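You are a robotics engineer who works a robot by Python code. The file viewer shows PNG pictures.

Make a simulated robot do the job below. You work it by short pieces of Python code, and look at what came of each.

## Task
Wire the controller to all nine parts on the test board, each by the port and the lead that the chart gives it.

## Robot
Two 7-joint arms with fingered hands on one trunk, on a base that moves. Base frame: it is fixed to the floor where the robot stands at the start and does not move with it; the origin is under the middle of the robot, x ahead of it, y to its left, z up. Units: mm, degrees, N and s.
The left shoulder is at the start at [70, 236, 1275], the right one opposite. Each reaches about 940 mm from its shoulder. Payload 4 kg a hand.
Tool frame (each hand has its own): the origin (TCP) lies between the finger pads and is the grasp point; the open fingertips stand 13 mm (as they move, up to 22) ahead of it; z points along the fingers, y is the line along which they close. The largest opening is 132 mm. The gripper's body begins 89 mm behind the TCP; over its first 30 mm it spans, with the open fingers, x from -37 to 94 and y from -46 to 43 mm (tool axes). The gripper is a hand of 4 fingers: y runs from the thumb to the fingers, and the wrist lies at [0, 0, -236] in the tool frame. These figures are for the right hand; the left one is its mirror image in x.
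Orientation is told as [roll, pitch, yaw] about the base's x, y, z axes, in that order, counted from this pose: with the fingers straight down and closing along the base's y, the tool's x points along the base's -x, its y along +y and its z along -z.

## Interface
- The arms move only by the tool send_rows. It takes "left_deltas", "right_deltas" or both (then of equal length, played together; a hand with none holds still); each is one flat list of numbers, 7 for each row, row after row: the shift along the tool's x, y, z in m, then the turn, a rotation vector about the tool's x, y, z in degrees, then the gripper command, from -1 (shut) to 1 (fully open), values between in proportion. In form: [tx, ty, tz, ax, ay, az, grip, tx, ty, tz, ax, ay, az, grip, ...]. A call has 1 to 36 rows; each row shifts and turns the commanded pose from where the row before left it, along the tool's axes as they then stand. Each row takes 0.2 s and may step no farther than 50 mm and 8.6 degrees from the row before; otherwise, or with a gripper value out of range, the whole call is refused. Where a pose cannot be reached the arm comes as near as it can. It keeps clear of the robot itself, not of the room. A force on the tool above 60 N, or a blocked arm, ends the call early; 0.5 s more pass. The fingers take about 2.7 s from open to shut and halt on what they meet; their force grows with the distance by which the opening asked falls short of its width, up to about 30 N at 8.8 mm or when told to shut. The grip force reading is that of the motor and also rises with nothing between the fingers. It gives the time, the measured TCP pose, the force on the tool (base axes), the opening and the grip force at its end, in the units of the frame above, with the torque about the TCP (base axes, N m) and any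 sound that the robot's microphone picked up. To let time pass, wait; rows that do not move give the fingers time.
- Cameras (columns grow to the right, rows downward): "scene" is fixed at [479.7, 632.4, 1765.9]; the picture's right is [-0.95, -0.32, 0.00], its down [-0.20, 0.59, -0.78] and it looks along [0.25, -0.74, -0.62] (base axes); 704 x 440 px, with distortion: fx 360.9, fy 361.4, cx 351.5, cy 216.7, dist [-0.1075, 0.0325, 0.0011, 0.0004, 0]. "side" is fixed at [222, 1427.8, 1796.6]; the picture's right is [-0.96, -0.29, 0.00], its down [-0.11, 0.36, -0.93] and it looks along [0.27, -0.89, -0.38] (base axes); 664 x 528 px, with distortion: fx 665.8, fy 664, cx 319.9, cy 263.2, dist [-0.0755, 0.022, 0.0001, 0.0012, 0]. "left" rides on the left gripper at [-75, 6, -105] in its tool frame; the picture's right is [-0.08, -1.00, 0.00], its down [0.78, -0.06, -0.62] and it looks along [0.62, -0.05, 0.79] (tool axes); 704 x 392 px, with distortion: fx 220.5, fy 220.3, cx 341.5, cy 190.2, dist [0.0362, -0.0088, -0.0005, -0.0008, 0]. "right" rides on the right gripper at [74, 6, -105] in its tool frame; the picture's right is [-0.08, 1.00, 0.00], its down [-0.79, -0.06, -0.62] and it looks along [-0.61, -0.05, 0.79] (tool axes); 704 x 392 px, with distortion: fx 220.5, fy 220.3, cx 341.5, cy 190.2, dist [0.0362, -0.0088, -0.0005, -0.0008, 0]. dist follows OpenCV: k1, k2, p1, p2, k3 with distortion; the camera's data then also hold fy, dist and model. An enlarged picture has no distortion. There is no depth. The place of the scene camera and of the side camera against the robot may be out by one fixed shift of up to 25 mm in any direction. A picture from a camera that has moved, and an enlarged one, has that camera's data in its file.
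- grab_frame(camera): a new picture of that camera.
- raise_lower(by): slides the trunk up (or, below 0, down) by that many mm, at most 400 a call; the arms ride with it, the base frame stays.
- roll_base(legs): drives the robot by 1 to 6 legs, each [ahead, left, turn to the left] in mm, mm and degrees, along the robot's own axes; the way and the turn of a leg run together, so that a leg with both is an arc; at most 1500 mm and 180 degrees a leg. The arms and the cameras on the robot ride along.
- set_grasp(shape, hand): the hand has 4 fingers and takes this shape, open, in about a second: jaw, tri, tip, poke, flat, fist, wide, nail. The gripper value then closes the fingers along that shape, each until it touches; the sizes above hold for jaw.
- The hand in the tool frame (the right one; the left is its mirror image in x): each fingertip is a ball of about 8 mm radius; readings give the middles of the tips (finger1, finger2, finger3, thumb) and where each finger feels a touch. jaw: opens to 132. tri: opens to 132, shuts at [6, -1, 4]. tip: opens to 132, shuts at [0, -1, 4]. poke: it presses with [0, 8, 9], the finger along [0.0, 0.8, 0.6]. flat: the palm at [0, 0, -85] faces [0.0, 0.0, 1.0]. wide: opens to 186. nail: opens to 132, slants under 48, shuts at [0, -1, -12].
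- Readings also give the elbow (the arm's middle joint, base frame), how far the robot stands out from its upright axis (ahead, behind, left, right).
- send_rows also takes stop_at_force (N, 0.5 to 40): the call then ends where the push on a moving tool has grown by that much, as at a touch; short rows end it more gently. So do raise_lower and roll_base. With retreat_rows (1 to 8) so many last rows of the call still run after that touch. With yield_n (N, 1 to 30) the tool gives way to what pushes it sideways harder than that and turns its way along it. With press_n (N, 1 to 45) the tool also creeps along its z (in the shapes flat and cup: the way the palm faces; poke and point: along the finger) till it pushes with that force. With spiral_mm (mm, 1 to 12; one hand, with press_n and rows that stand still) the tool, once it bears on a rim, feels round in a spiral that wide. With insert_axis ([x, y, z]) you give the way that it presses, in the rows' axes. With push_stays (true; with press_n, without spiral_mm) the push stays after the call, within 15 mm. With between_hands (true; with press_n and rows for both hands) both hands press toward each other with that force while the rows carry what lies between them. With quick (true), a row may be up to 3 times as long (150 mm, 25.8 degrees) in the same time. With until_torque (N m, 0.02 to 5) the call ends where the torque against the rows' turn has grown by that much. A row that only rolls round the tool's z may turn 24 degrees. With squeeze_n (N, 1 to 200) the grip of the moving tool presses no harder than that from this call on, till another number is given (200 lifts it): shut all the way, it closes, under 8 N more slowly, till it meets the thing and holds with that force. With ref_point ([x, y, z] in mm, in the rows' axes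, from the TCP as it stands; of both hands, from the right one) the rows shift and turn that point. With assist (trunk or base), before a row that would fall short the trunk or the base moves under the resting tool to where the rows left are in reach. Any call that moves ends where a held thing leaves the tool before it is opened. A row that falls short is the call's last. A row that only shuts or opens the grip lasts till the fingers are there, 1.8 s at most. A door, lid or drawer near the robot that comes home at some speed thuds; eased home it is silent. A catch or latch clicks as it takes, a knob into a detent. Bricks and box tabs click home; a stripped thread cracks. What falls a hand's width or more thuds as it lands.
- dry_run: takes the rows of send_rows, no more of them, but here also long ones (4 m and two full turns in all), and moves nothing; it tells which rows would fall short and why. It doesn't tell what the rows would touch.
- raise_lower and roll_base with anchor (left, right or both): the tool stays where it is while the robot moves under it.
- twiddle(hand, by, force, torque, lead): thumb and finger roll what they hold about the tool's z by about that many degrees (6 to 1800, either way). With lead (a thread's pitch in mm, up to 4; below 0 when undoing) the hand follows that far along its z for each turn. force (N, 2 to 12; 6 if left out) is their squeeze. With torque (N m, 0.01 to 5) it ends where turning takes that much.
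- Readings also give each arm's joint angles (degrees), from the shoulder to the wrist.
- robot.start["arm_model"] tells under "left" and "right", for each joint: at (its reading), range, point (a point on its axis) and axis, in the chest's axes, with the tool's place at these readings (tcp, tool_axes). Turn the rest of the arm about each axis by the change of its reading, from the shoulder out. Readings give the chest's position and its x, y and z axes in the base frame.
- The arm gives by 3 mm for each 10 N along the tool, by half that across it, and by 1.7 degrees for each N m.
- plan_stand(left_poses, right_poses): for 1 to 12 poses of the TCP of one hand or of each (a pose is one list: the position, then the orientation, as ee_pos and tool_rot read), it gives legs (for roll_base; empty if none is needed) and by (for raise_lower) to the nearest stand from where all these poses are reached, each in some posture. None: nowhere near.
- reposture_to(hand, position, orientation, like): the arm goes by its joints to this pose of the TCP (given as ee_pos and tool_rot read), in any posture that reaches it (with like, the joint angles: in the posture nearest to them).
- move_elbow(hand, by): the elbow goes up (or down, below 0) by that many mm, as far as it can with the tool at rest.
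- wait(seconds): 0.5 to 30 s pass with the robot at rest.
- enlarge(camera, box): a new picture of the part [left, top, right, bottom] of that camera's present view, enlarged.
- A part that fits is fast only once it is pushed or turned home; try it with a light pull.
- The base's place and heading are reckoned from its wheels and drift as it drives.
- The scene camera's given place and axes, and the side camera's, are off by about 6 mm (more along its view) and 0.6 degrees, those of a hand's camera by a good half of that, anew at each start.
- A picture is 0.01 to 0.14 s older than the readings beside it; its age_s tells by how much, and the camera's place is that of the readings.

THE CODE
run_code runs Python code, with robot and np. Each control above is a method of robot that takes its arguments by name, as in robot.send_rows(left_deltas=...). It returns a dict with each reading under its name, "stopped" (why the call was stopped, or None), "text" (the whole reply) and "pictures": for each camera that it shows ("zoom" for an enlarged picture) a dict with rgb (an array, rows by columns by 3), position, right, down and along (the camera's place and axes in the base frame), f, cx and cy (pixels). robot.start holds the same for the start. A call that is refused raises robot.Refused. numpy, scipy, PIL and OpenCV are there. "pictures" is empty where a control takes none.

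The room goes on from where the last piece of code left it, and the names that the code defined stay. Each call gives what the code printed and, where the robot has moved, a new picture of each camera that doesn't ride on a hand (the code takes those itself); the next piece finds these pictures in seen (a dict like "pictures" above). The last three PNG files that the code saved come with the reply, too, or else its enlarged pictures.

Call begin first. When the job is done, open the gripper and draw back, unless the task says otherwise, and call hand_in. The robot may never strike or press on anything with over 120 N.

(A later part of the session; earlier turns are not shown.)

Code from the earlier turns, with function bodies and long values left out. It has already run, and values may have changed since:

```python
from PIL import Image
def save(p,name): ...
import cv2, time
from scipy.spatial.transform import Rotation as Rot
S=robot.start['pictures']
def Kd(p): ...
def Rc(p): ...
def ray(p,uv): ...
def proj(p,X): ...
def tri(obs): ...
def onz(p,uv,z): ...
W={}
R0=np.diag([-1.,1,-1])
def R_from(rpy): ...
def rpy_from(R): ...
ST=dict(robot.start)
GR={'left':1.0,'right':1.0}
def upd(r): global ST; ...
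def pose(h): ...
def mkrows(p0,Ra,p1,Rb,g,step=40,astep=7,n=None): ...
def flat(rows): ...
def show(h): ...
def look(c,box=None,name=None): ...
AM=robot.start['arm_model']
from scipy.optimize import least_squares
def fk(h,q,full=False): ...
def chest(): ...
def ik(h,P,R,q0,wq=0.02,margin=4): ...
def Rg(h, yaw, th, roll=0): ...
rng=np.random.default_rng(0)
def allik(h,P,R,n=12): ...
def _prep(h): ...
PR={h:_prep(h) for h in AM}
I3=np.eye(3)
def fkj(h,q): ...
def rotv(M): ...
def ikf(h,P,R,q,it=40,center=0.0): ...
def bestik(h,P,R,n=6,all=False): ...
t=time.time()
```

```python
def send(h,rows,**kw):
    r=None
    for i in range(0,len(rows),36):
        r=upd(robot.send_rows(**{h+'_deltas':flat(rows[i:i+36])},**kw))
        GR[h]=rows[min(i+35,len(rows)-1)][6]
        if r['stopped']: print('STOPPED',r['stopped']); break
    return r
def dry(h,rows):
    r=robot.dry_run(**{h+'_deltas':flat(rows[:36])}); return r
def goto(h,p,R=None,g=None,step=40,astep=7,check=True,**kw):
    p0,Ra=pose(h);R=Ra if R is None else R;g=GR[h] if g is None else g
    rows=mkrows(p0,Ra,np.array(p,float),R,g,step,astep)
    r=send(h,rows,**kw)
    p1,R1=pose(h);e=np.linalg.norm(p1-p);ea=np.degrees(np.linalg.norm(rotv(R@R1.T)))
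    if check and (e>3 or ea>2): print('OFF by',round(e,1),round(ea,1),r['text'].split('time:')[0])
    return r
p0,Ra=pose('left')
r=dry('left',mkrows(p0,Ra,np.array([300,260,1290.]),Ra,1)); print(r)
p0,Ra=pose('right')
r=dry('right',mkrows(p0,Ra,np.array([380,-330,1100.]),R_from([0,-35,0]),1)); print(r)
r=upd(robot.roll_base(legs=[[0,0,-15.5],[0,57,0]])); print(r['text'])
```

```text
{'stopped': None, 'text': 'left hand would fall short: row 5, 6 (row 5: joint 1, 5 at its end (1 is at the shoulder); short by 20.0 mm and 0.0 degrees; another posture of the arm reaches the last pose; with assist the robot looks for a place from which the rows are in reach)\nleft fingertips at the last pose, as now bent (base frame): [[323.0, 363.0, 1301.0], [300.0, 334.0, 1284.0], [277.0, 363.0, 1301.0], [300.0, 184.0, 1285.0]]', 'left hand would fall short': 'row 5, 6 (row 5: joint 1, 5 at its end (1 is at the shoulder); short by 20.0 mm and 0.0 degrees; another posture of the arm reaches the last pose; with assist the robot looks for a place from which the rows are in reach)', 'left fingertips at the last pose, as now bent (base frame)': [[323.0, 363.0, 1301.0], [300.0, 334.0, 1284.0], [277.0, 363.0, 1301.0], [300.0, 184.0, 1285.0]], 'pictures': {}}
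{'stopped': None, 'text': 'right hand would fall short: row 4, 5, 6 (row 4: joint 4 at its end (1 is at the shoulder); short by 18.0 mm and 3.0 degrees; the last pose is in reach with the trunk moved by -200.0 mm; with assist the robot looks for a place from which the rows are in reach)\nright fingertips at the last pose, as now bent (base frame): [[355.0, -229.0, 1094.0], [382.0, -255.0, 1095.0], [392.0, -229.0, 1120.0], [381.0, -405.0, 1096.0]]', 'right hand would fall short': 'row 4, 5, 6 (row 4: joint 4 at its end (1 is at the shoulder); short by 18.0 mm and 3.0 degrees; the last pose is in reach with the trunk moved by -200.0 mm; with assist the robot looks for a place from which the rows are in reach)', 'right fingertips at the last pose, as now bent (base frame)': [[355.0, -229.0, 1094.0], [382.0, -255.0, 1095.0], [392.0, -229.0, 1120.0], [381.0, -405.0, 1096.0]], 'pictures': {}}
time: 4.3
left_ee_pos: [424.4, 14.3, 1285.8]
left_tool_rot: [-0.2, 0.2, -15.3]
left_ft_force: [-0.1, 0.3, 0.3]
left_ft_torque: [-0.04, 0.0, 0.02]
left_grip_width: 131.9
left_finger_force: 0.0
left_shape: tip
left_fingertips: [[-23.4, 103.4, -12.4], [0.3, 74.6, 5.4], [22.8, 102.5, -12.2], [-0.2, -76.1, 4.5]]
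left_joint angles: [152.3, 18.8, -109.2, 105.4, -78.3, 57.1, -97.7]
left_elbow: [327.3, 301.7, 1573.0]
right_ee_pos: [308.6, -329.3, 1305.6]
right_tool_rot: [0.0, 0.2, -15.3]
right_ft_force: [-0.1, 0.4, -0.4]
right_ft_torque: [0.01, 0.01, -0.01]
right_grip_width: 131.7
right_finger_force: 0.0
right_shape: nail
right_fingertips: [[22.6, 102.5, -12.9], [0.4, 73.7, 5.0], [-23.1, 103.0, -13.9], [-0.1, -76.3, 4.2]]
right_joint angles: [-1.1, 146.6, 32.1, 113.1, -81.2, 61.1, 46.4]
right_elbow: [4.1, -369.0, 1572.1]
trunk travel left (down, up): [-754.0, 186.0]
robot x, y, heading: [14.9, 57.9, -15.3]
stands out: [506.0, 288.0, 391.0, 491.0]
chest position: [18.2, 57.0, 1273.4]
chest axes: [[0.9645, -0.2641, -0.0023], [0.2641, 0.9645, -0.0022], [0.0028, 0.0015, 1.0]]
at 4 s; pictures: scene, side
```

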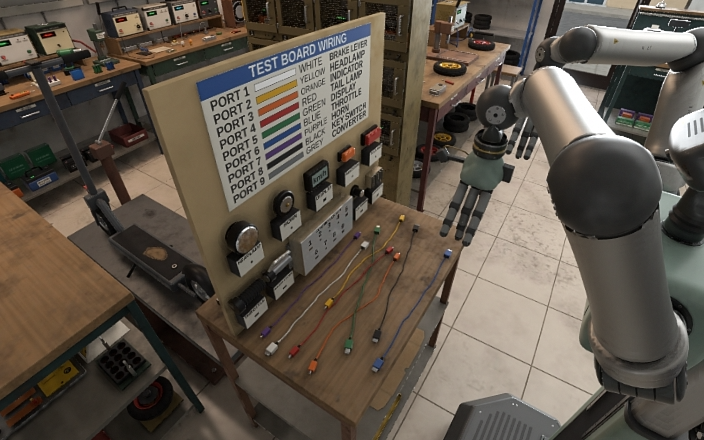

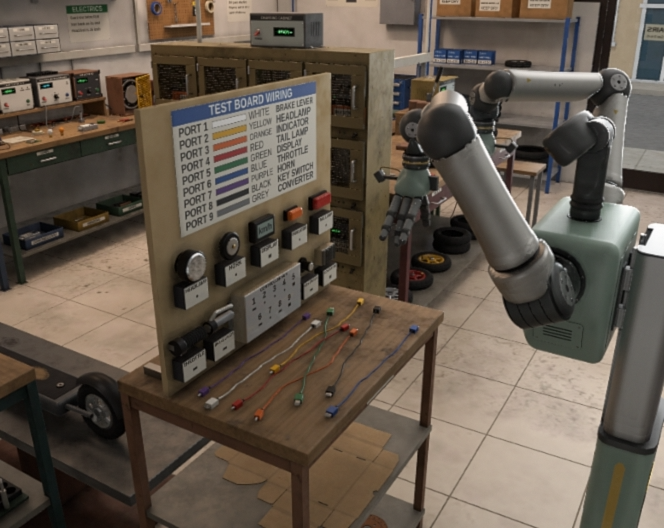

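```python
TB={'yaw':-15.5,'o':np.array([835.,-172,0])}
def Rz(a): return Rot.from_euler('z',a,degrees=True).as_matrix()
def RB(): return TB.get('R',Rz(TB['yaw']))
def w2b(p): return RB().T@(np.array(p,float)-TB['o'])
def b2w(p): return RB()@np.array(p,float)+TB['o']
def pose(h): return w2b(ST[h+'_ee_pos']),RB().T@R_from(ST[h+'_tool_rot'])
def chest(): return w2b(ST['chest position']),RB().T@np.array(ST['chest axes']).T
def camB(p):
    p=dict(p);p['w']={k:p[k] for k in ['position','right','down','along']}
    p['position']=w2b(p['position'])
    for k in ['right','down','along']: p[k]=RB().T@np.array(p[k])
    return p
def look(c,box=None,name=None):
    if box is None: p=robot.grab_frame(camera=c)['pictures'][c]
    else: p=robot.enlarge(camera=c,box=[int(round(b)) for b in box])['pictures']['zoom']
    if name: save(p,name)
    p=camB(p);p['cam']=c
    if c in('left','right'): p['tool']=pose(c)
    return p
def show(h):
    p,R=pose(h)
    print(h,'B',p,'rpy',rpy_from(R),'F',RB().T@np.array(ST[h+'_ft_force']),'w',ST[h+'_grip_width'],'gf',ST[h+'_finger_force'],'q',np.array(ST[h+'_joint angles']),'elb',w2b(ST[h+'_elbow']))
def repost(h,p,R,like=None):
    kw={} if like is None else {'like':[float(x) for x in like]}
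    r=upd(robot.reposture_to(hand=h,position=[float(x) for x in b2w(p)],orientation=[float(x) for x in rpy_from(RB()@R)],**kw))
    if r['stopped']: print('STOPPED',r['stopped'])
    return r
def ikB(h,p,R,n=10,all=False,dz=0):
    c,A=chest();c=c+[0,0,dz];return bestik(h,A.T@(np.array(p,float)-c),A.T@R,n=n,all=all)
for n in W: print(n,w2b(W[n]))
print('wheel',w2b(onz(S['left'],(278,237),0)),'chest',chest()[0], 'toolbox',w2b(onz(S['left'],(160,95),0)))
show('left');show('right')
look('left',None,'a.png');look('right',None,'b.png')
print(ikB('right',(-480,-200,1000),R_from([0,-35,0]),all=True))
print(ikB('right',(-430,-150,950),Rg('right',0,110),all=True))
```

```text
headlamp [   3.2  307.8 1122.9]
horn [  11.1  150.  1120.5]
display [   6.     5.9 1126.3]
indicator [   1.6 -134.5 1132.4]
tail [   3.2 -283.1 1134. ]
throttle [ -7.4 346.7 944.4]
brake [ 15.7 209.1 927.8]
key [  14.8 -213.1  942. ]
conv [  23.  -342.7  938. ]
p1 [  -6.2  101.  1008.8]
p5 [   2.1 -100.3 1004.4]
p6 [ -4.5  74.4 946.7]
p9 [  4.5 -79.6 943.4]
wheel [-2176.8   140.5     0. ] chest [-848.3    2.4 1273.4] toolbox [-1128.2  1008.8     0. ]
left B [-445.5   69.8 1285.8] rpy [-0.2  0.2  0.2] F [-0.2  0.3  0.3] w 131.9 gf 0.0 q [ 152.3   18.8 -109.2  105.4  -78.3   57.1  -97.7] elb [-615.8  320.8 1573. ]
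right B [-465.2 -292.3 1305.6] rpy [0.  0.2 0.2] F [-0.2  0.4 -0.4] w 131.7 gf 0.0 q [ -1.1 146.6  32.1 113.1 -81.2  61.1  46.4] elb [-748.  -411.9 1572.1]
[]
[(np.float64(30.091549915610642), array([-34.4,  13.2, -29.5, 113.9,  32.9,  33.7,  91.2])), (np.float64(30.04192385187328), array([-34.7,  12.7, -28.9, 114. ,  32. ,  33.8,  90.9])), (np.float64(28.85114929216237), array([-37.1,   8.3, -23.6, 114.4,  23.9,  34.9,  88. ]))]
at 4 s; pictures: a.png, b.png
```

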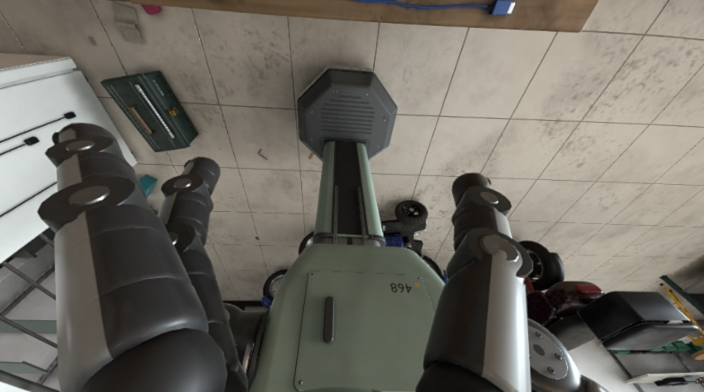

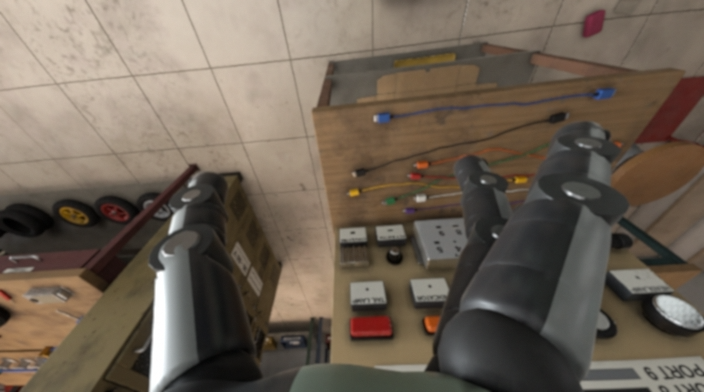

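```python
r=upd(robot.roll_base(legs=[[-250,0,0]]))
R=Rg('right',0,110)
m,q=ikB('right',(-620,-200,1050),R);print(m,q)
try:
    r=repost('right',(-620,-200,1050),R,q)
except robot.Refused as e: print(e)
show('right')
look('right',None,'a.png')
```

```text
17.009640785956364 [-16.8  34.6 -42.8 127.   53.8  10.3  96.8]
it found no way there; nothing moved
right B [-717.7 -297.6 1305.4] rpy [ 0.1  0.  -0. ] F [-0.1 -0.   0.4] w 131.7 gf 0.1 q [ -1.2 146.6  32.1 113.  -81.2  61.1  46.4] elb [-1000.9  -416.3  1572.8]
at 7 s; pictures: scene, side, a.png
```

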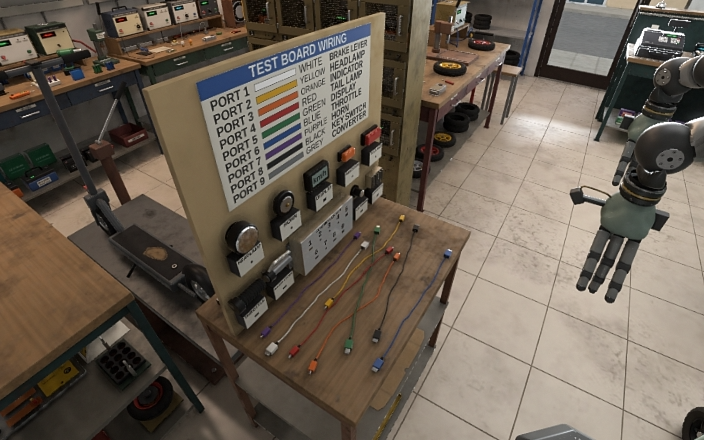

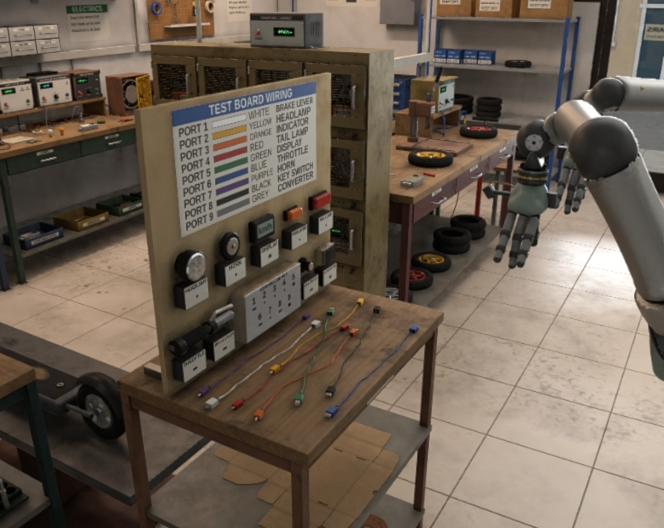

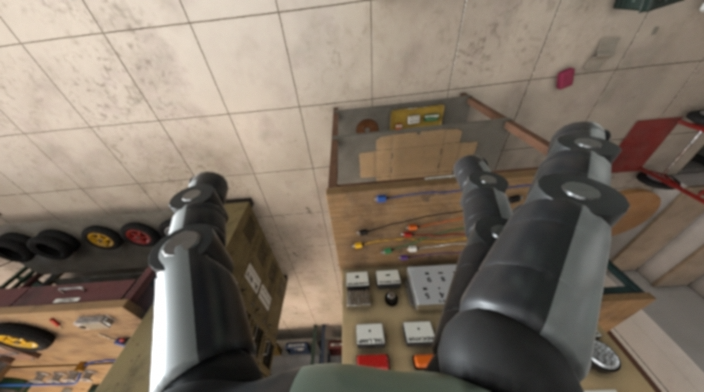

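```python
look('right',[320,85,500,200],'a.png')
def fkB(h,q):
    c,A=chest();p,R,J,P=fkj(h,np.array(q,float));return c+A@p,A@R,c+P@A.T
q0=np.array(ST['right_joint angles']);q1=np.array([-16.8,34.6,-42.8,127,53.8,10.3,96.8])
for s in np.linspace(0,1,7):
    p,R,P=fkB('right',q0+(q1-q0)*s);print(round(s,2),p,rpy_from(R),P[3])
```

```text
0.0 [-721.5 -296.4 1307.2] [ 0.  -0.1  0. ] [-1000.8  -413.3  1574.1]
0.17 [-669.4 -308.3 1218.6] [21.3 -3.3 -1.3] [-989.4 -503.5 1495. ]
0.33 [-635.6 -273.6 1142. ] [46.3 -4.1 -9.2] [-989.3 -562.6 1389.7]
0.5 [-614.7 -220.6 1102.7] [ 73.    3.  -21.1] [-1002.3  -583.4  1271.4]
0.67 [-601.5 -185.5 1095.4] [ 98.3  20.5 -31. ] [-1027.4  -563.3  1155.1]
0.83 [-599.1 -184.9 1088.4] [124.8  45.6 -32.6] [-1060.8  -504.9  1055.2]
1.0 [-620.  -200.2 1050.2] [180.  70.  -0.] [-1097.   -415.7   983.6]
at 7 s; pictures: a.png
```

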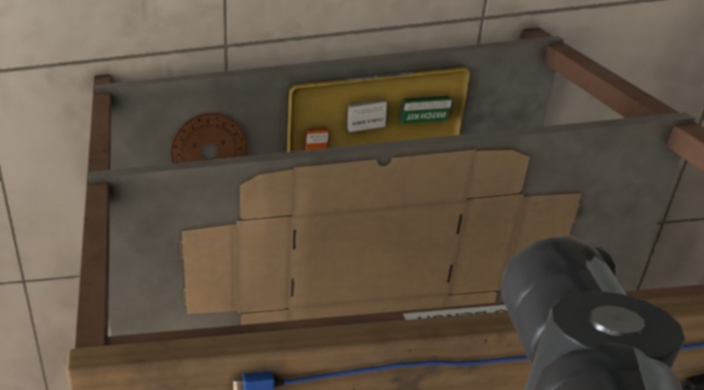

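```python
def jmove(h,q1,n=4):
    q0=np.array(ST[h+'_joint angles']);q1=np.array(q1,float)
    for s in np.linspace(0,1,n+1)[1:]:
        q=q0+(q1-q0)*s;p,R,P=fkB(h,q)
        try: r=repost(h,p,R,q)
        except robot.Refused as e: print('refused at',s,e);return False
        if r['stopped']: return False
    return True
jmove('right',[-10,30,-40,115,50,10,96.8],4);show('right')
look('right',None,'a.png')
```

```text
refused at 0.75 it found no way there; nothing moved
right B [-567.4 -264.4 1122.4] rpy [ 74.3   0.5 -27.2] F [-0.6 -0.1 -0.3] w 131.7 gf 0.2 q [ -8.5  83.7   3.1 114.2 -23.   34.6  68.8] elb [-1004.3  -579.8  1236.6]
at 12 s; pictures: scene, side, a.png
```

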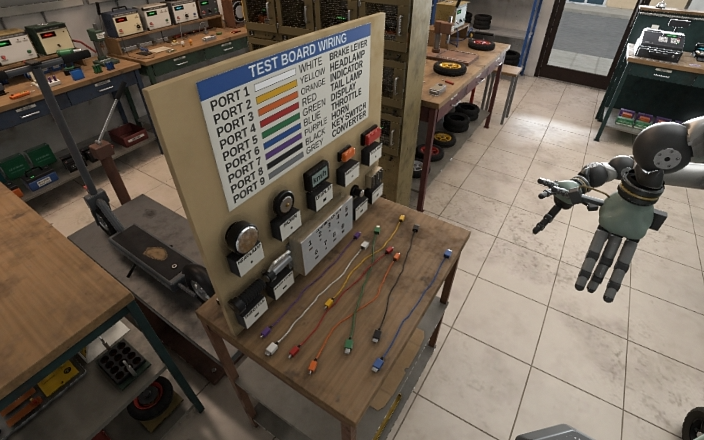

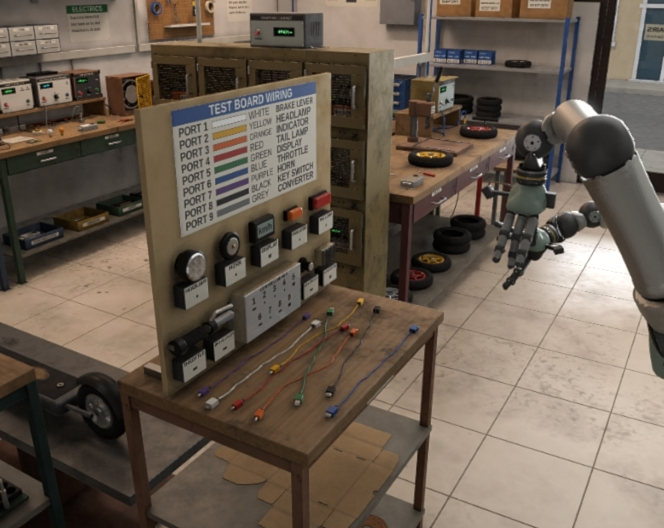

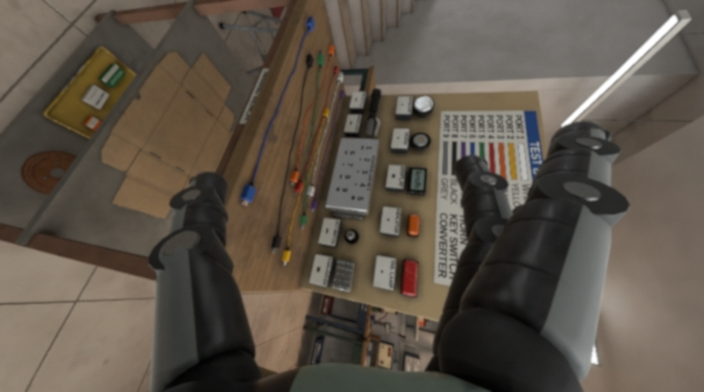

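```python
r=upd(robot.raise_lower(by=-350));show('right')
p=look('right',None,'a.png')
uv=proj(p,[-370,0,850]);print(uv)
p=look('right',[uv[0]-70,uv[1]-45,uv[0]+70,uv[1]+45]);Image.fromarray(np.rot90(p['rgb'])).save('b.png')
p=look('right',[60,0,400,300]);Image.fromarray(np.rot90(p['rgb'])).save('c.png')
```

```text
right B [-567.2 -263.8  772.8] rpy [ 74.3   0.5 -27.2] F [-0.5  0.4  0.5] w 131.7 gf 0.1 q [ -9.1  84.2   4.  114.4 -22.7  34.6  69.5] elb [-1006.3  -582.8   883.3]
[438.6 101.4]
at 17 s; pictures: scene, side, a.png, b.png, c.png
```

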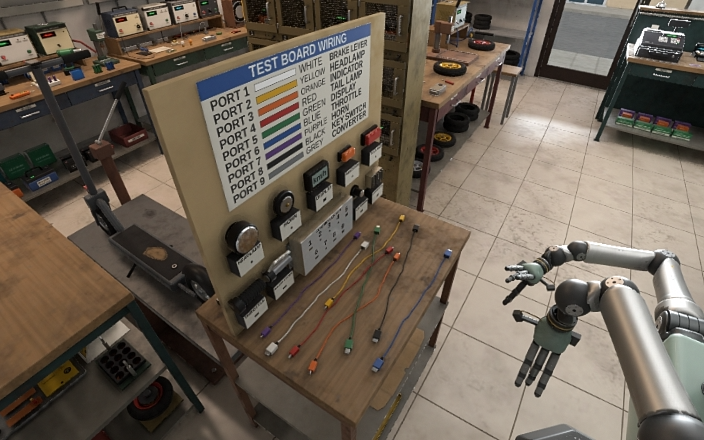

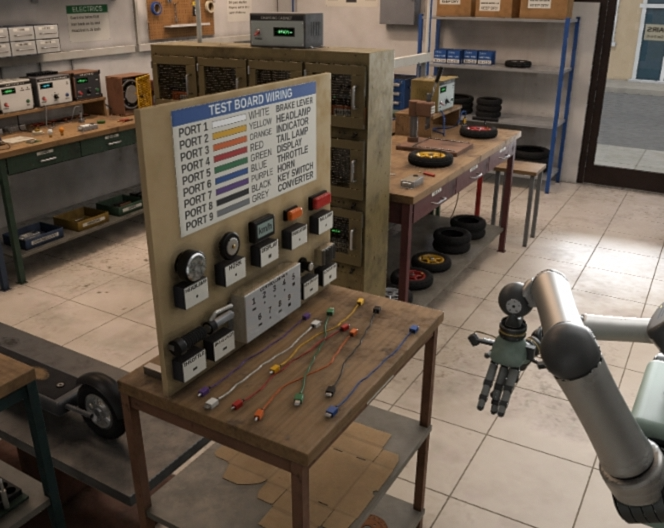

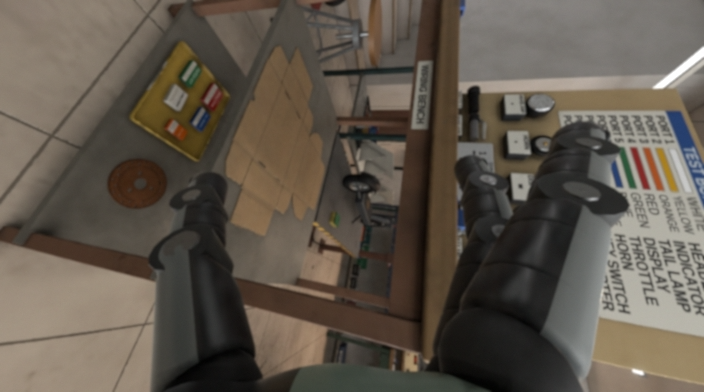

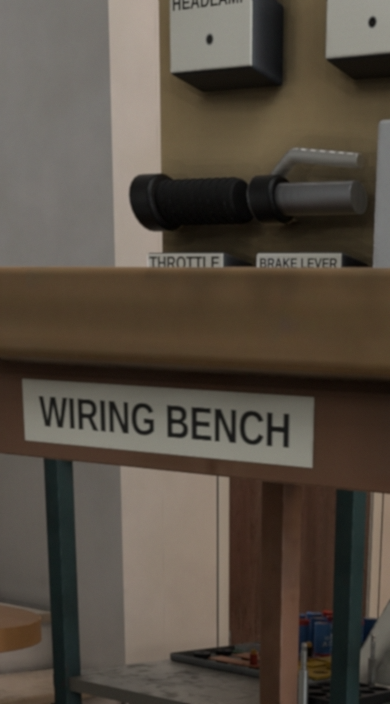

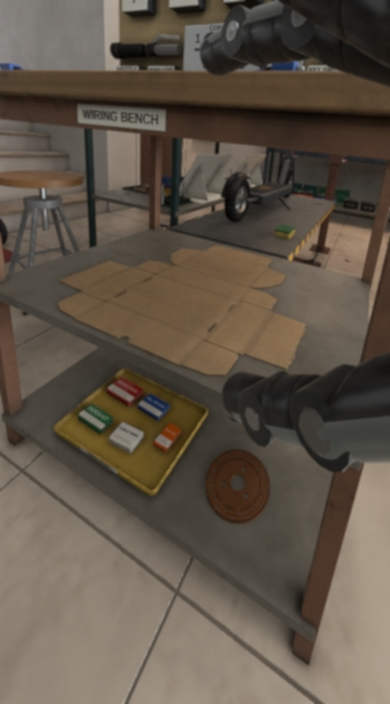

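```python
r=upd(robot.raise_lower(by=-330));show('right')
p=look('right',[100,0,460,300]);Image.fromarray(np.rot90(p['rgb'])).resize((588,1056)).save('a.png')
uv=proj(p0:=look('right'),[-200,0,200]);print(uv)
p=look('right',[uv[0]-70,uv[1]-70,uv[0]+70,uv[1]+50]);Image.fromarray(np.rot90(p['rgb'])).save('b.png')
look('left',None,'c.png')
r=upd(robot.raise_lower(by=340));r=upd(robot.raise_lower(by=340))
```

```text
right B [-568.7 -264.7  443.2] rpy [ 74.3   0.5 -27.2] F [ 0.5 -0.2 -0.3] w 131.7 gf 0.0 q [ -9.3  84.    4.1 114.3 -22.9  34.7  69.2] elb [-1004.3  -580.9   560.2]
[303.7 149.9]
at 31 s; pictures: scene, side, a.png, b.png, c.png
```

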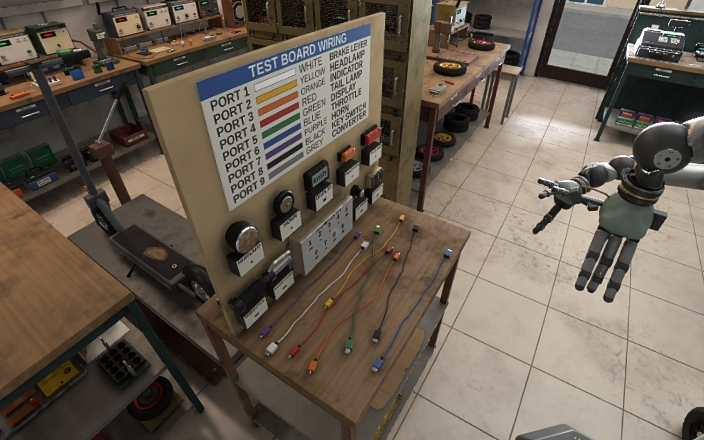

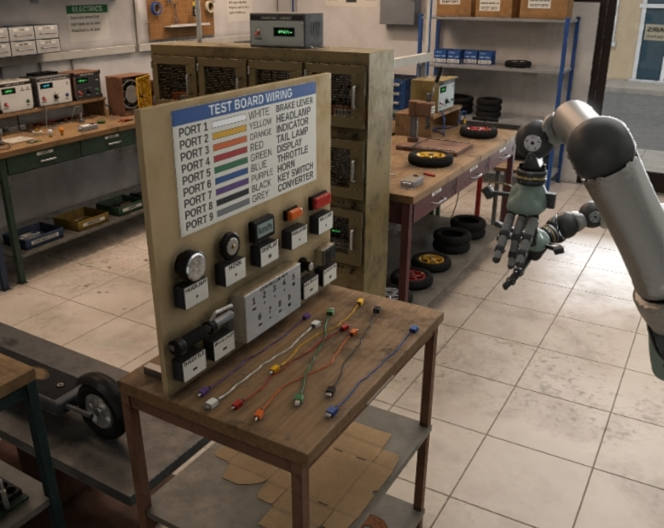

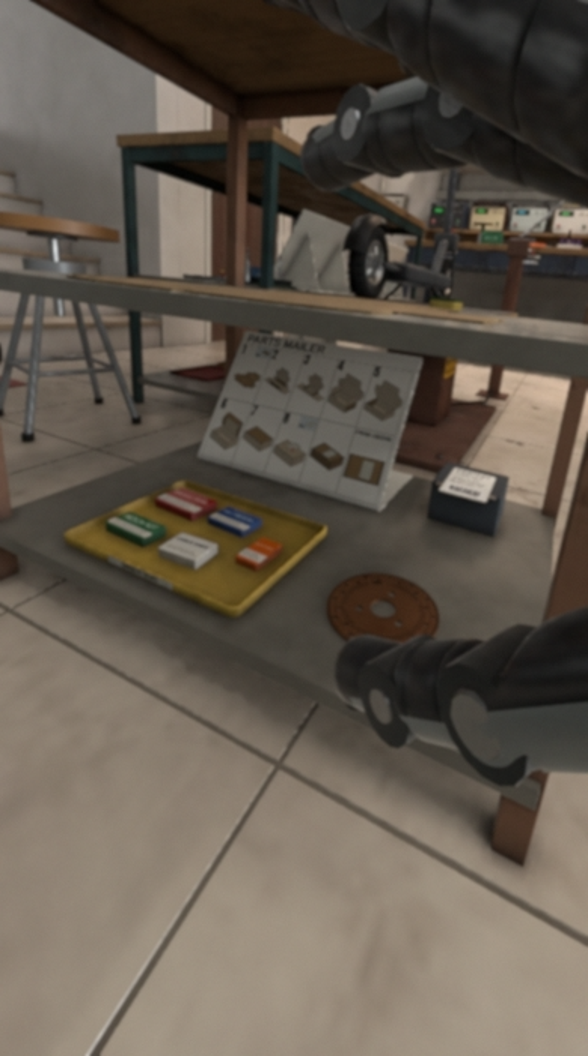

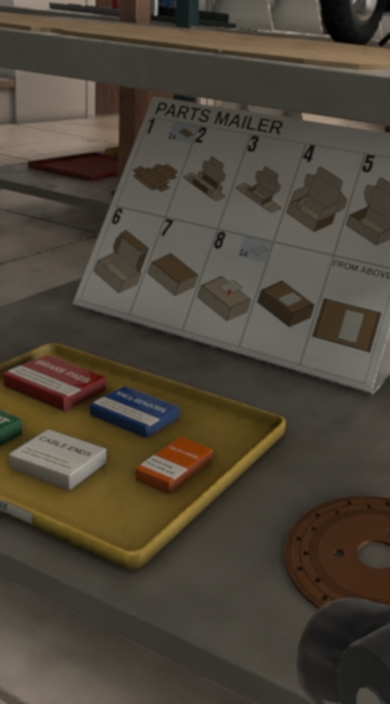

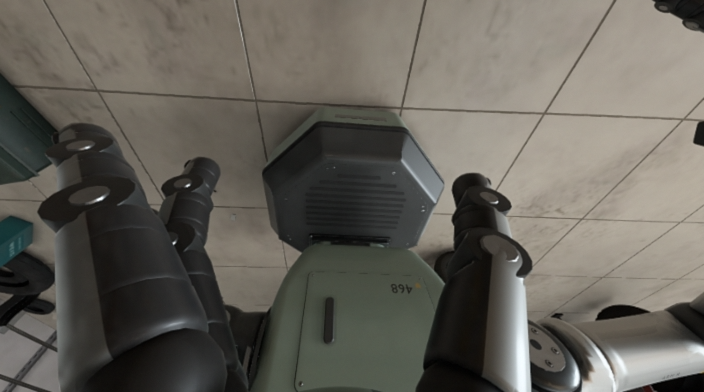

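```python
def dryto(h,p,R):
    p0,Ra=pose(h);r=dry(h,mkrows(p0,Ra,np.array(p,float),R,GR[h],40,7));return r['text'].split('\n')[0]
print(chest()[0])
for th in [50,70]:
    print(dryto('right',(-500,-250,1080),Rg('right',0,th)))
    print(dryto('left',(-500,250,1080),Rg('left',0,th)))
    print(ikB('right',(-500,-250,1080),Rg('right',0,th),all=True))
    print(ikB('left',(-500,250,1080),Rg('left',0,th),all=True))
```

```text
[-1097.7    -3.9  1274.2]
right hand would fall short: row 16, 17, 18, 19 (row 16: joint 5, 7 at its end (1 is at the shoulder); short by 1.0 mm and 4.0 degrees; another posture of the arm reaches the last pose; with assist the robot looks for a place from which the rows are in reach)
every row is in reach
[(np.float64(15.524674612681451), array([ 105.4,   59.3, -102.5,  128.5,  -64.6,  -39.4, -118. ])), (np.float64(15.402538644054772), array([ 109. ,   58.7, -107. ,  128.6,  -62.7,  -38.9, -117.4])), (np.float64(15.312997245574167), array([ 111.7,   58.2, -110.3,  128.7,  -61.2,  -38.5, -116.9])), (np.float64(14.400278416939244), array([ -45.5,  132.6,   39.3,  129.6,  -44.5,  -34.7, -111. ])), (np.float64(14.160241917119492), array([ 19.2,  14.8, -14. , 129.8,  38.7, -98.1,  71.2])), (np.float64(13.43475047976537), array([ 16.2,   0.6,   0.4, 130.6,   5.9, -96.8,  84.2]))]
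[(np.float64(15.328032686196309), array([ 111.2,   59.5, -110. ,  128.7,  -60.5,  -38.4, -118.5])), (np.float64(14.462342349545764), array([ -45.1,  131.4,   38.6,  129.5,  -43.6,  -34.6, -112.6])), (np.float64(14.458623717343329), array([ -45. ,  131.5,   38.5,  129.5,  -43.6,  -34.6, -112.5])), (np.float64(14.161127262709783), array([ 18.5,  12.8, -11.5, 129.8,  36.6, -97.9,  70.2])), (np.float64(13.925564171936827), array([ 17.5,   9.7,  -8.3, 130.1,  29.5, -97.5,  72.9])), (np.float64(13.753838145777479), array([ 16.9,   6.8,  -5.4, 130.2,  22.9, -97.2,  75.6]))]
every row is in reach
every row is in reach
[(np.float64(9.144966306749467), array([  1.1,  17.1,  -1.9, 134.9,  -9.9, -64.7, 115.6])), (np.float64(9.144287449015508), array([  1.1,  18. ,  -2.3, 134.9,  -9.8, -64.7, 116.5])), (np.float64(9.143050736499674), array([  1.3,  19.6,  -3. , 134.9,  -9.6, -64.6, 118.1])), (np.float64(9.142057457639169), array([  1.4,  20.9,  -3.6, 134.9,  -9.5, -64.6, 119.4])), (np.float64(9.135177799744355), array([  2.7,  29.5,  -7.8, 134.9,  -8.4, -64.3, 127.8])), (np.float64(9.12100367390417), array([  9.8,  49. , -20.8, 134.9,  -5.4, -63.9, 146.9])), (np.float64(9.11781998501533), array([ -49.4,  132.3,   19.3,  134.9,    7.2,  -64.1, -147. ])), (np.float64(3.191236430902279), array([ 104.7,   66.9, -128.5,  134.9,    3.2,  -63.7, -168.8]))]
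[(np.float64(9.291400750956058), array([  0.9,  15. ,   1.1, 134.7, -14.8, -64.2, 117. ])), (np.float64(9.290825256065688), array([  0.9,  15.3,   1. , 134.7, -14.7, -64.2, 117.3])), (np.float64(9.29042616617491), array([  0.9,  15.5,   0.9, 134.7, -14.7, -64.2, 117.6])), (np.float64(2.6048276403299724), array([ 106.8,   67.3, -131.3,  134.8,    4.7,  -62.7, -169.4])), (np.float64(1.5461365485289207), array([ 104.3,   68.1, -128.4,  134.8,    4.4,  -62.6, -170.5])), (np.float64(0.0), array([ 100.2,   69.2, -123.7,  134.8,    3.9,  -62.6, -172. ]))]
at 31 s; pictures: scene, side
```

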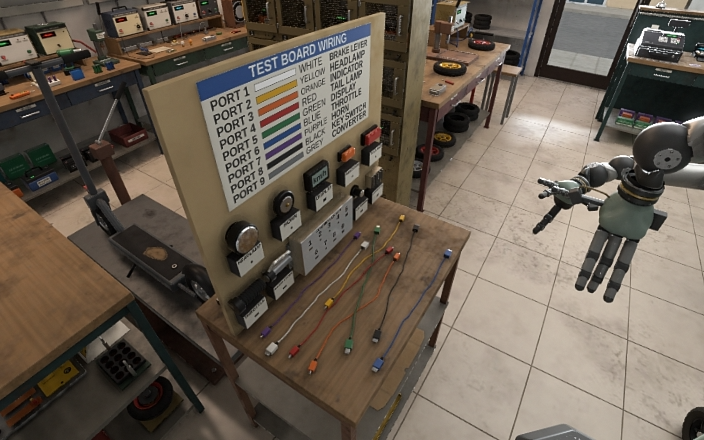

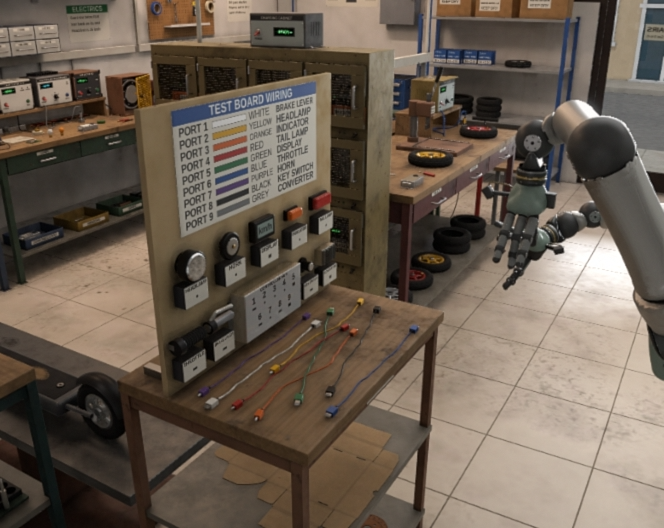

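```python
goto('right',(-500,-250,1080),Rg('right',0,70));show('right')
goto('left',(-480,250,1080),Rg('left',0,70));show('left')
try: repost('left',(-480,250,1080),Rg('left',0,70),[1,20,-3,130,-10,-64,118])
except robot.Refused as e: print(e)
show('left')
look('left',None,'a.png');look('right',None,'b.png')
```

```text
right B [-499.5 -251.  1081. ] rpy [   0.2   69.9 -179.9] F [-0.4  0.5  1.3] w 131.7 gf 0.1 q [  2.6  30.9  -7.6 135.3  -9.4 -64.4 129.9] elb [-987.6 -409.8  978.9]
left B [-479.4  252.7 1079.1] rpy [  0.7 -69.7  -0.1] F [-0.6 -0.6  0. ] w 131.9 gf 0.1 q [ 106.5   65.1 -128.3  131.8   -2.1  -61.9 -163.2] elb [-864.1  538.3 1306. ]
left B [-479.5  250.7 1078. ] rpy [ -0.3 -70.1   0.4] F [ 0.9 -0.   0. ] w 131.9 gf 0.3 q [ 22.8  58.7 -35.1 131.5  -6.  -61.9 160.2] elb [-929.4  522.2 1105.2]
at 45 s; pictures: scene, side, a.png, b.png
```

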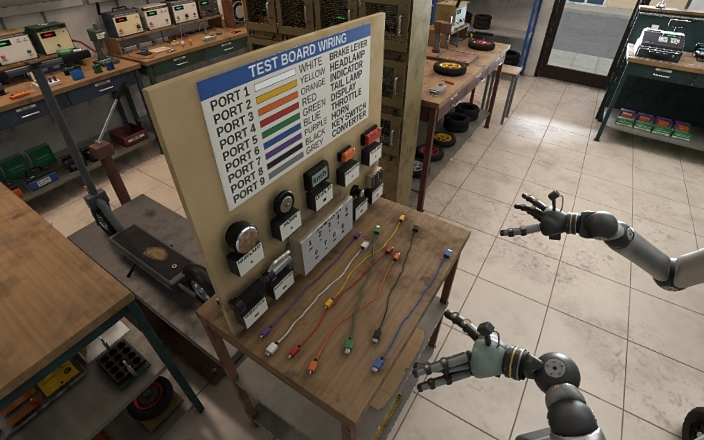

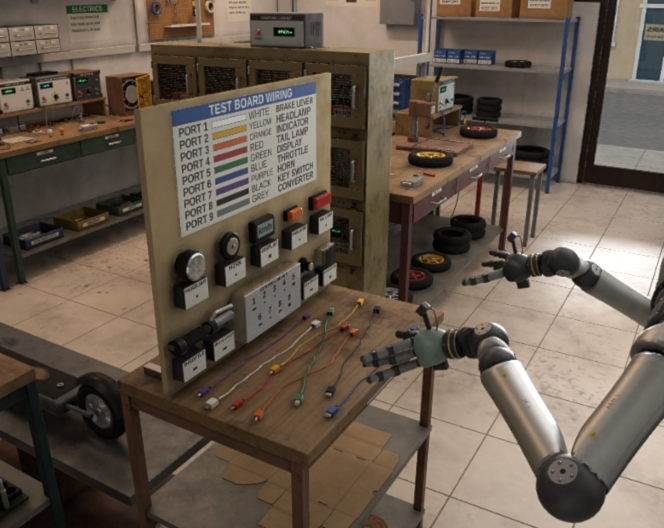

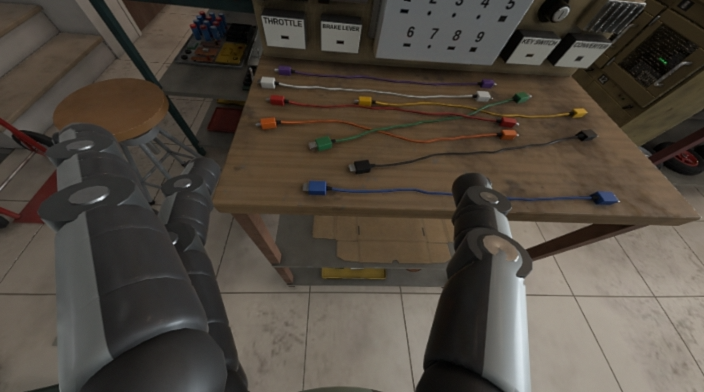

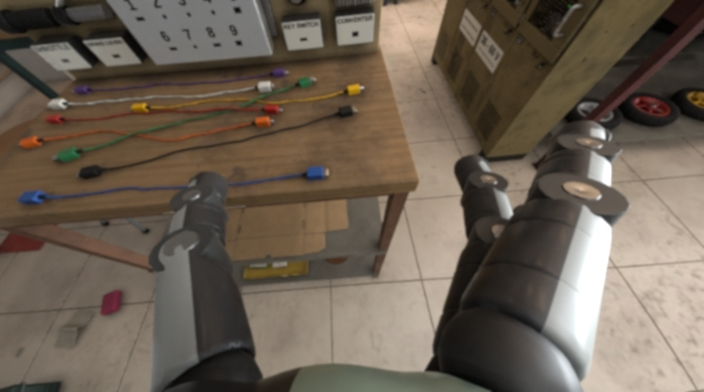

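```python
pl=look('left');pr=look('right')
for n,a,b in [('p6',(409,43),(166,48)),('p9',(477,47),(237,45)),('conv',(579,57),(355,30)),('blueL',(316,187),(33,197)),('blueR',(604,197),(317,173)),('tabFR',(700,217),(417,183))]:
    print(n,*tri([(pl,a),(pr,b)]))
print(onz(pl,(212,205),865))
```

```text
p6 [-56.  117.2 965.9] [2.8, 2.8]
p9 [-45.4 -28.1 960.9] [6.3, 6.3]
conv [  -9.3 -283.8  948.2] [0.5, 0.5]
blueL [-365.3  279.8  890.7] [1.6, 1.6]
blueR [-349.8 -198.4  889.9] [2.6, 2.6]
tabFR [-374.8 -361.1  882.3] [4.6, 4.6]
[-392.4  437.9  865. ]
at 45 s; pictures: none, as the robot has not moved
```

```python
r=upd(robot.roll_base(legs=[[330,40,0]]));print(r['stopped'],chest());show('left');show('right')
pl=look('left',None,'a.png');pr=look('right',None,'b.png')
```

```text
None (array([-769.7,   38.9, 1274.9]), array([[ 1.,  0.,  0.],
       [-0.,  1.,  0.],
       [-0., -0.,  1.]]))
left B [-151.2  286.2 1079.6] rpy [ -0.2 -70.1   0. ] F [0.3 0.4 0.9] w 131.9 gf 0.1 q [ 22.7  58.8 -34.9 131.6  -6.4 -61.9 160.6] elb [-602.5  561.7 1104.6]
right B [-174.6 -213.1 1080.7] rpy [  0.3  69.8 179.9] F [0.9 0.  1.4] w 131.7 gf 0.1 q [  2.6  31.3  -8.  135.4  -9.  -64.3 130. ] elb [-660.4 -371.9  978.3]
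at 48 s; pictures: scene, side, a.png, b.png
```

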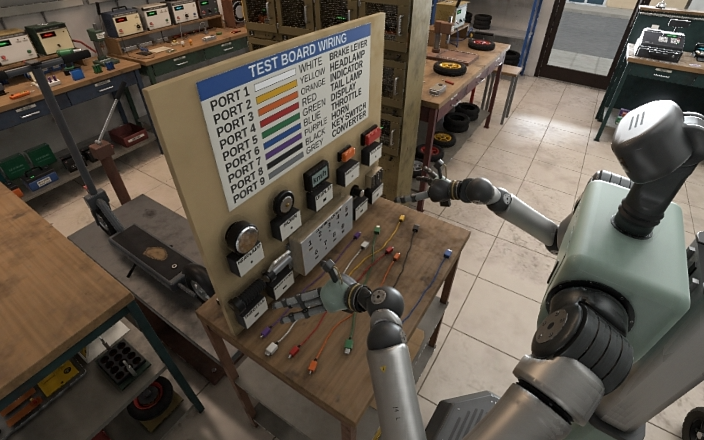

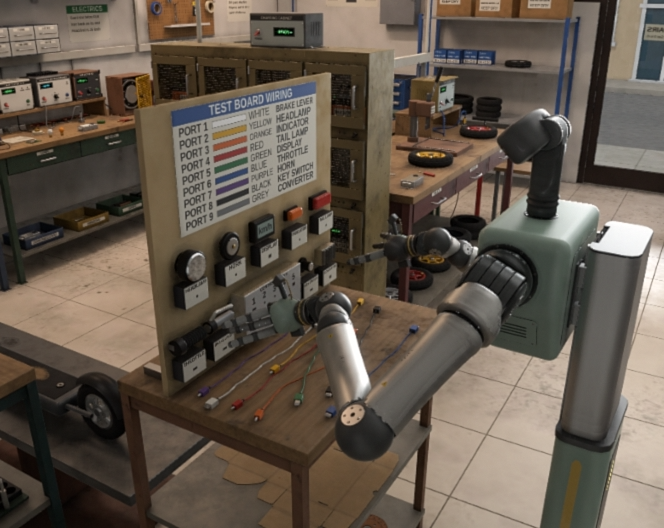

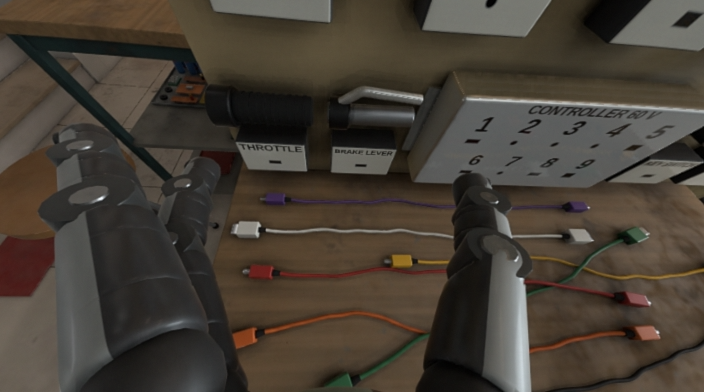

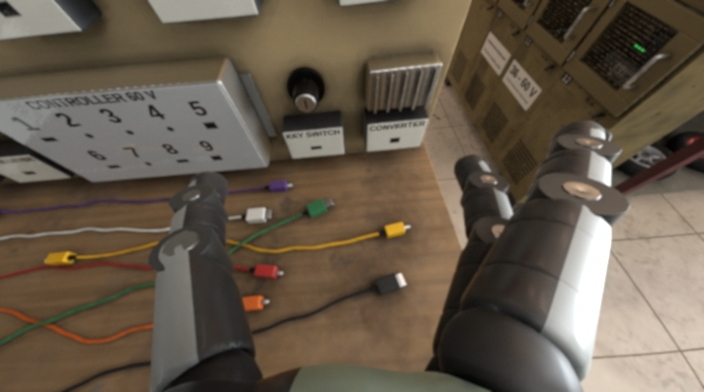

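```python
for n,a,b in [('p1',(472,141),(51,139)),('p2',(513,142),(86,135)),('p4',(593,146),(167,129)),('p5',(633,147),(210,126)),('p7',(507,171),(133,165)),('p9',(581,174),(216,157)),('purpleR',(576,207),(279,186)),('redR',(633,299),(266,271)),('yellowL',(402,261),(60,259))]:
    print(n,*tri([(pl,a),(pr,b)]))
look('left',[215,180,335,290],'a.png');look('right',[235,170,420,320],'b.png');look('left',[400,90,700,200],'c.png')
```

```text
p1 [ -40.   135.  1011.5] [0.8, 0.8]
p2 [ -40.1   89.6 1013.9] [0.9, 0.9]
p4 [ -37.8   -5.2 1013. ] [1.1, 1.1]
p5 [ -35.5  -55.2 1012.3] [1.9, 1.9]
p7 [-49.5  68.5 970.4] [3.1, 3.1]
p9 [-41.8 -37.6 965.6] [2.2, 2.2]
purpleR [ -47.9 -101.6  892.5] [1.3, 1.3]
redR [-180.5 -101.3  894.1] [1.1, 1.1]
yellowL [-147.3  191.9  894.1] [1.2, 1.2]
at 48 s; pictures: a.png, b.png, c.png
```

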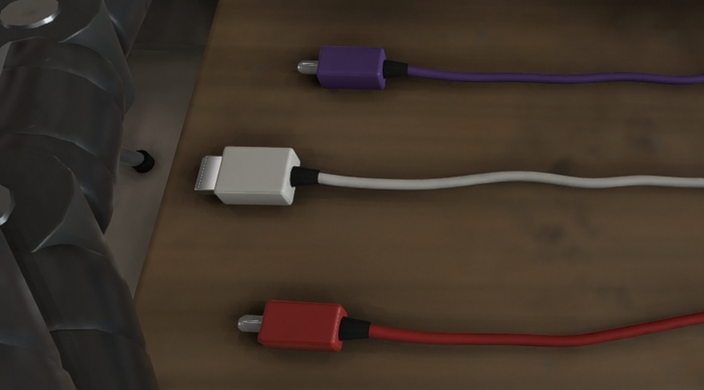

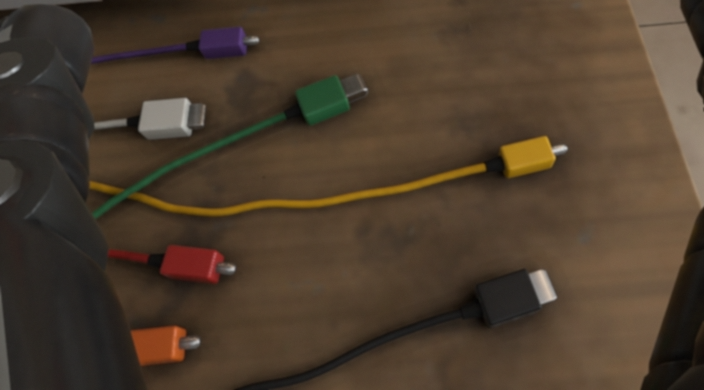

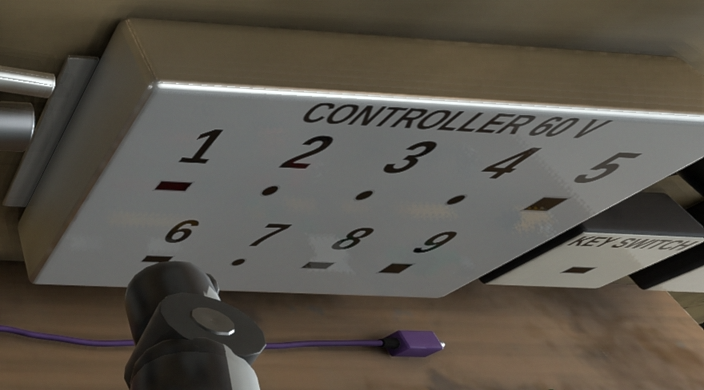

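```python
TB['o']=b2w([-39,41,0])
r=upd(robot.roll_base(legs=[[25,0,0]]));print(chest()[0])
goto('left',(-200,260,1200),Rg('left',0,90));show('left')
goto('right',(-200,-260,1200),Rg('right',0,90));show('right')
pl=look('left',None,'a.png');pr=look('right',None,'b.png')
for P,th in [((150,280,1680),70),((130,280,1700),75),((150,300,1660),65)]:
    print(P,th,ikB('left',P,Rg('left',0,th),dz=180))
```

```text
[-706.1   -2.6 1274.7]
OFF by 83.6 9.9 
left B [-141.6  253.  1140.6] rpy [  0.8 -80.1  -0.9] F [-0.1  0.6 -0.4] w 131.9 gf 0.1 q [ 15.3  64.2 -41.2 144.   37.7 -59.8 126. ] elb [-572.9  534.5 1119.4]
OFF by 87.4 11.7 
right B [-147.9 -257.9 1129.9] rpy [  0.   78.3 179.8] F [0.  0.2 0.1] w 131.7 gf 0.1 q [  1.2  48.6 -21.1 144.   23.4 -60.5 120.4] elb [-607.4 -487.9 1038.2]
(150, 280, 1680) 70 (np.float64(25.863538963085496), array([ 88.4,   2.9,   4.7,  58.5,  -4.3, -77. ,  88.8]))
(130, 280, 1700) 75 (np.float64(35.73472312301152), array([ 89.5,  12.7,  -3.4,  61.3, -42.5, -70.6, 131. ]))
(150, 300, 1660) 65 (np.float64(35.723515768133026), array([ 94.8,  12.7,  -2.5,  47. , -43.5, -72.4, 127.9]))
at 53 s; pictures: scene, side, a.png, b.png
```

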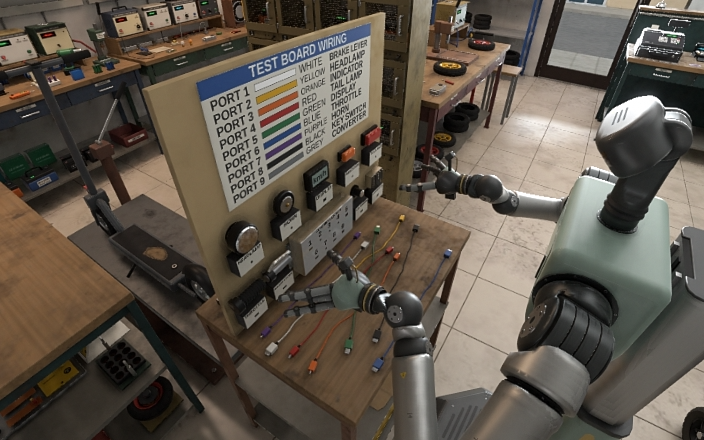

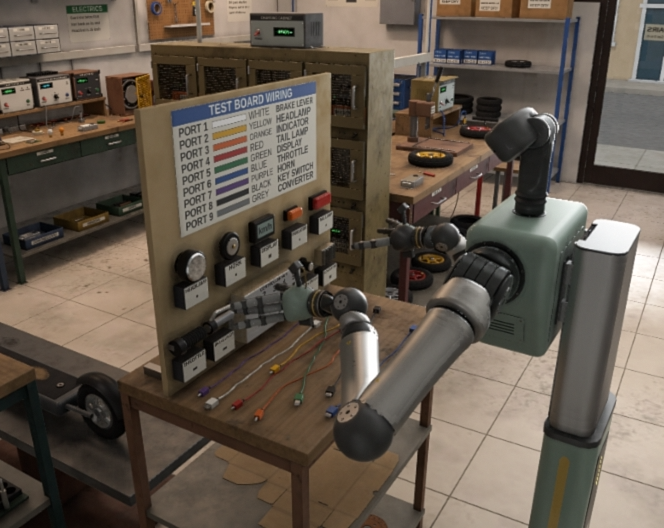

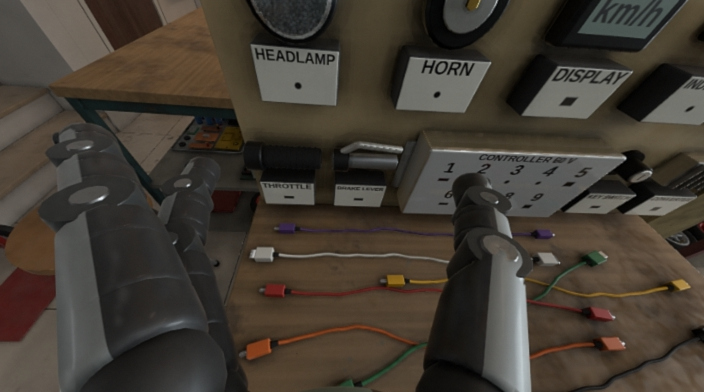

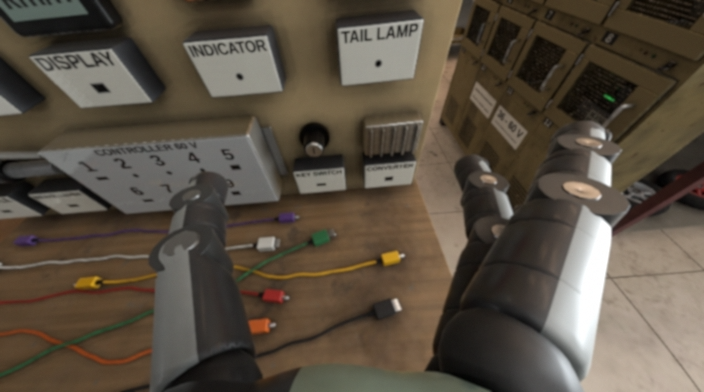

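```python
class Short(Exception): pass
def goto(h,p,R=None,g=None,step=40,astep=7,check=True,force=False,**kw):
    p0,Ra=pose(h);R=Ra if R is None else R;g=GR[h] if g is None else g;p=np.array(p,float)
    rows=mkrows(p0,Ra,p,R,g,step,astep)
    if not force:
        t=dry(h,mkrows(p0,Ra,p,R,g,40,7))['text'].split('\n')[0]
        if 'every row' not in t: raise Short(t)
    r=send(h,rows,**kw)
    p1,R1=pose(h);e=np.linalg.norm(p1-p);ea=np.degrees(np.linalg.norm(rotv(R@R1.T)))
    if check and (e>3 or ea>2): print('OFF by',round(e,1),round(ea,1),r['text'].split('time:')[0])
    return r
r=upd(robot.raise_lower(by=175))
goto('left',(-90,280,1400),Rg('left',0,80));show('left')
goto('left',(-90,280,1730),Rg('left',0,80));show('left')
look('left',None,'a.png')
```

```text
left B [ -91.   280.2 1400.8] rpy [ -0.5 -80.6   0.4] F [-0.6  0.   0.8] w 131.9 gf 0.0 q [ 25.3  25.9  11.7 135.9 -69.1 -64.1 172.1] elb [-478.6  390.8 1184.7]
Traceback (most recent call last):
  File "code25", line 15, in <module>
    goto('left',(-90,280,1730),Rg('left',0,80));show('left')
    ~~~~^^^^^^^^^^^^^^^^^^^^^^^^^^^^^^^^^^^^^^^
  File "code25", line 8, in goto
    if 'every row' not in t: raise Short(t)
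                             ^^^^^^^^^^^^^^
Short: left hand would fall short: row 1, 2, 3, 4, 5, 6, 7, 8, 9 (row 1: joint 5, 7 at its end (1 is at the shoulder); short by 26.0 mm and 1.0 degrees; another posture of the arm reaches the last pose; with assist the robot looks for a place from which the rows are in reach)
at 57 s; pictures: scene, side
```

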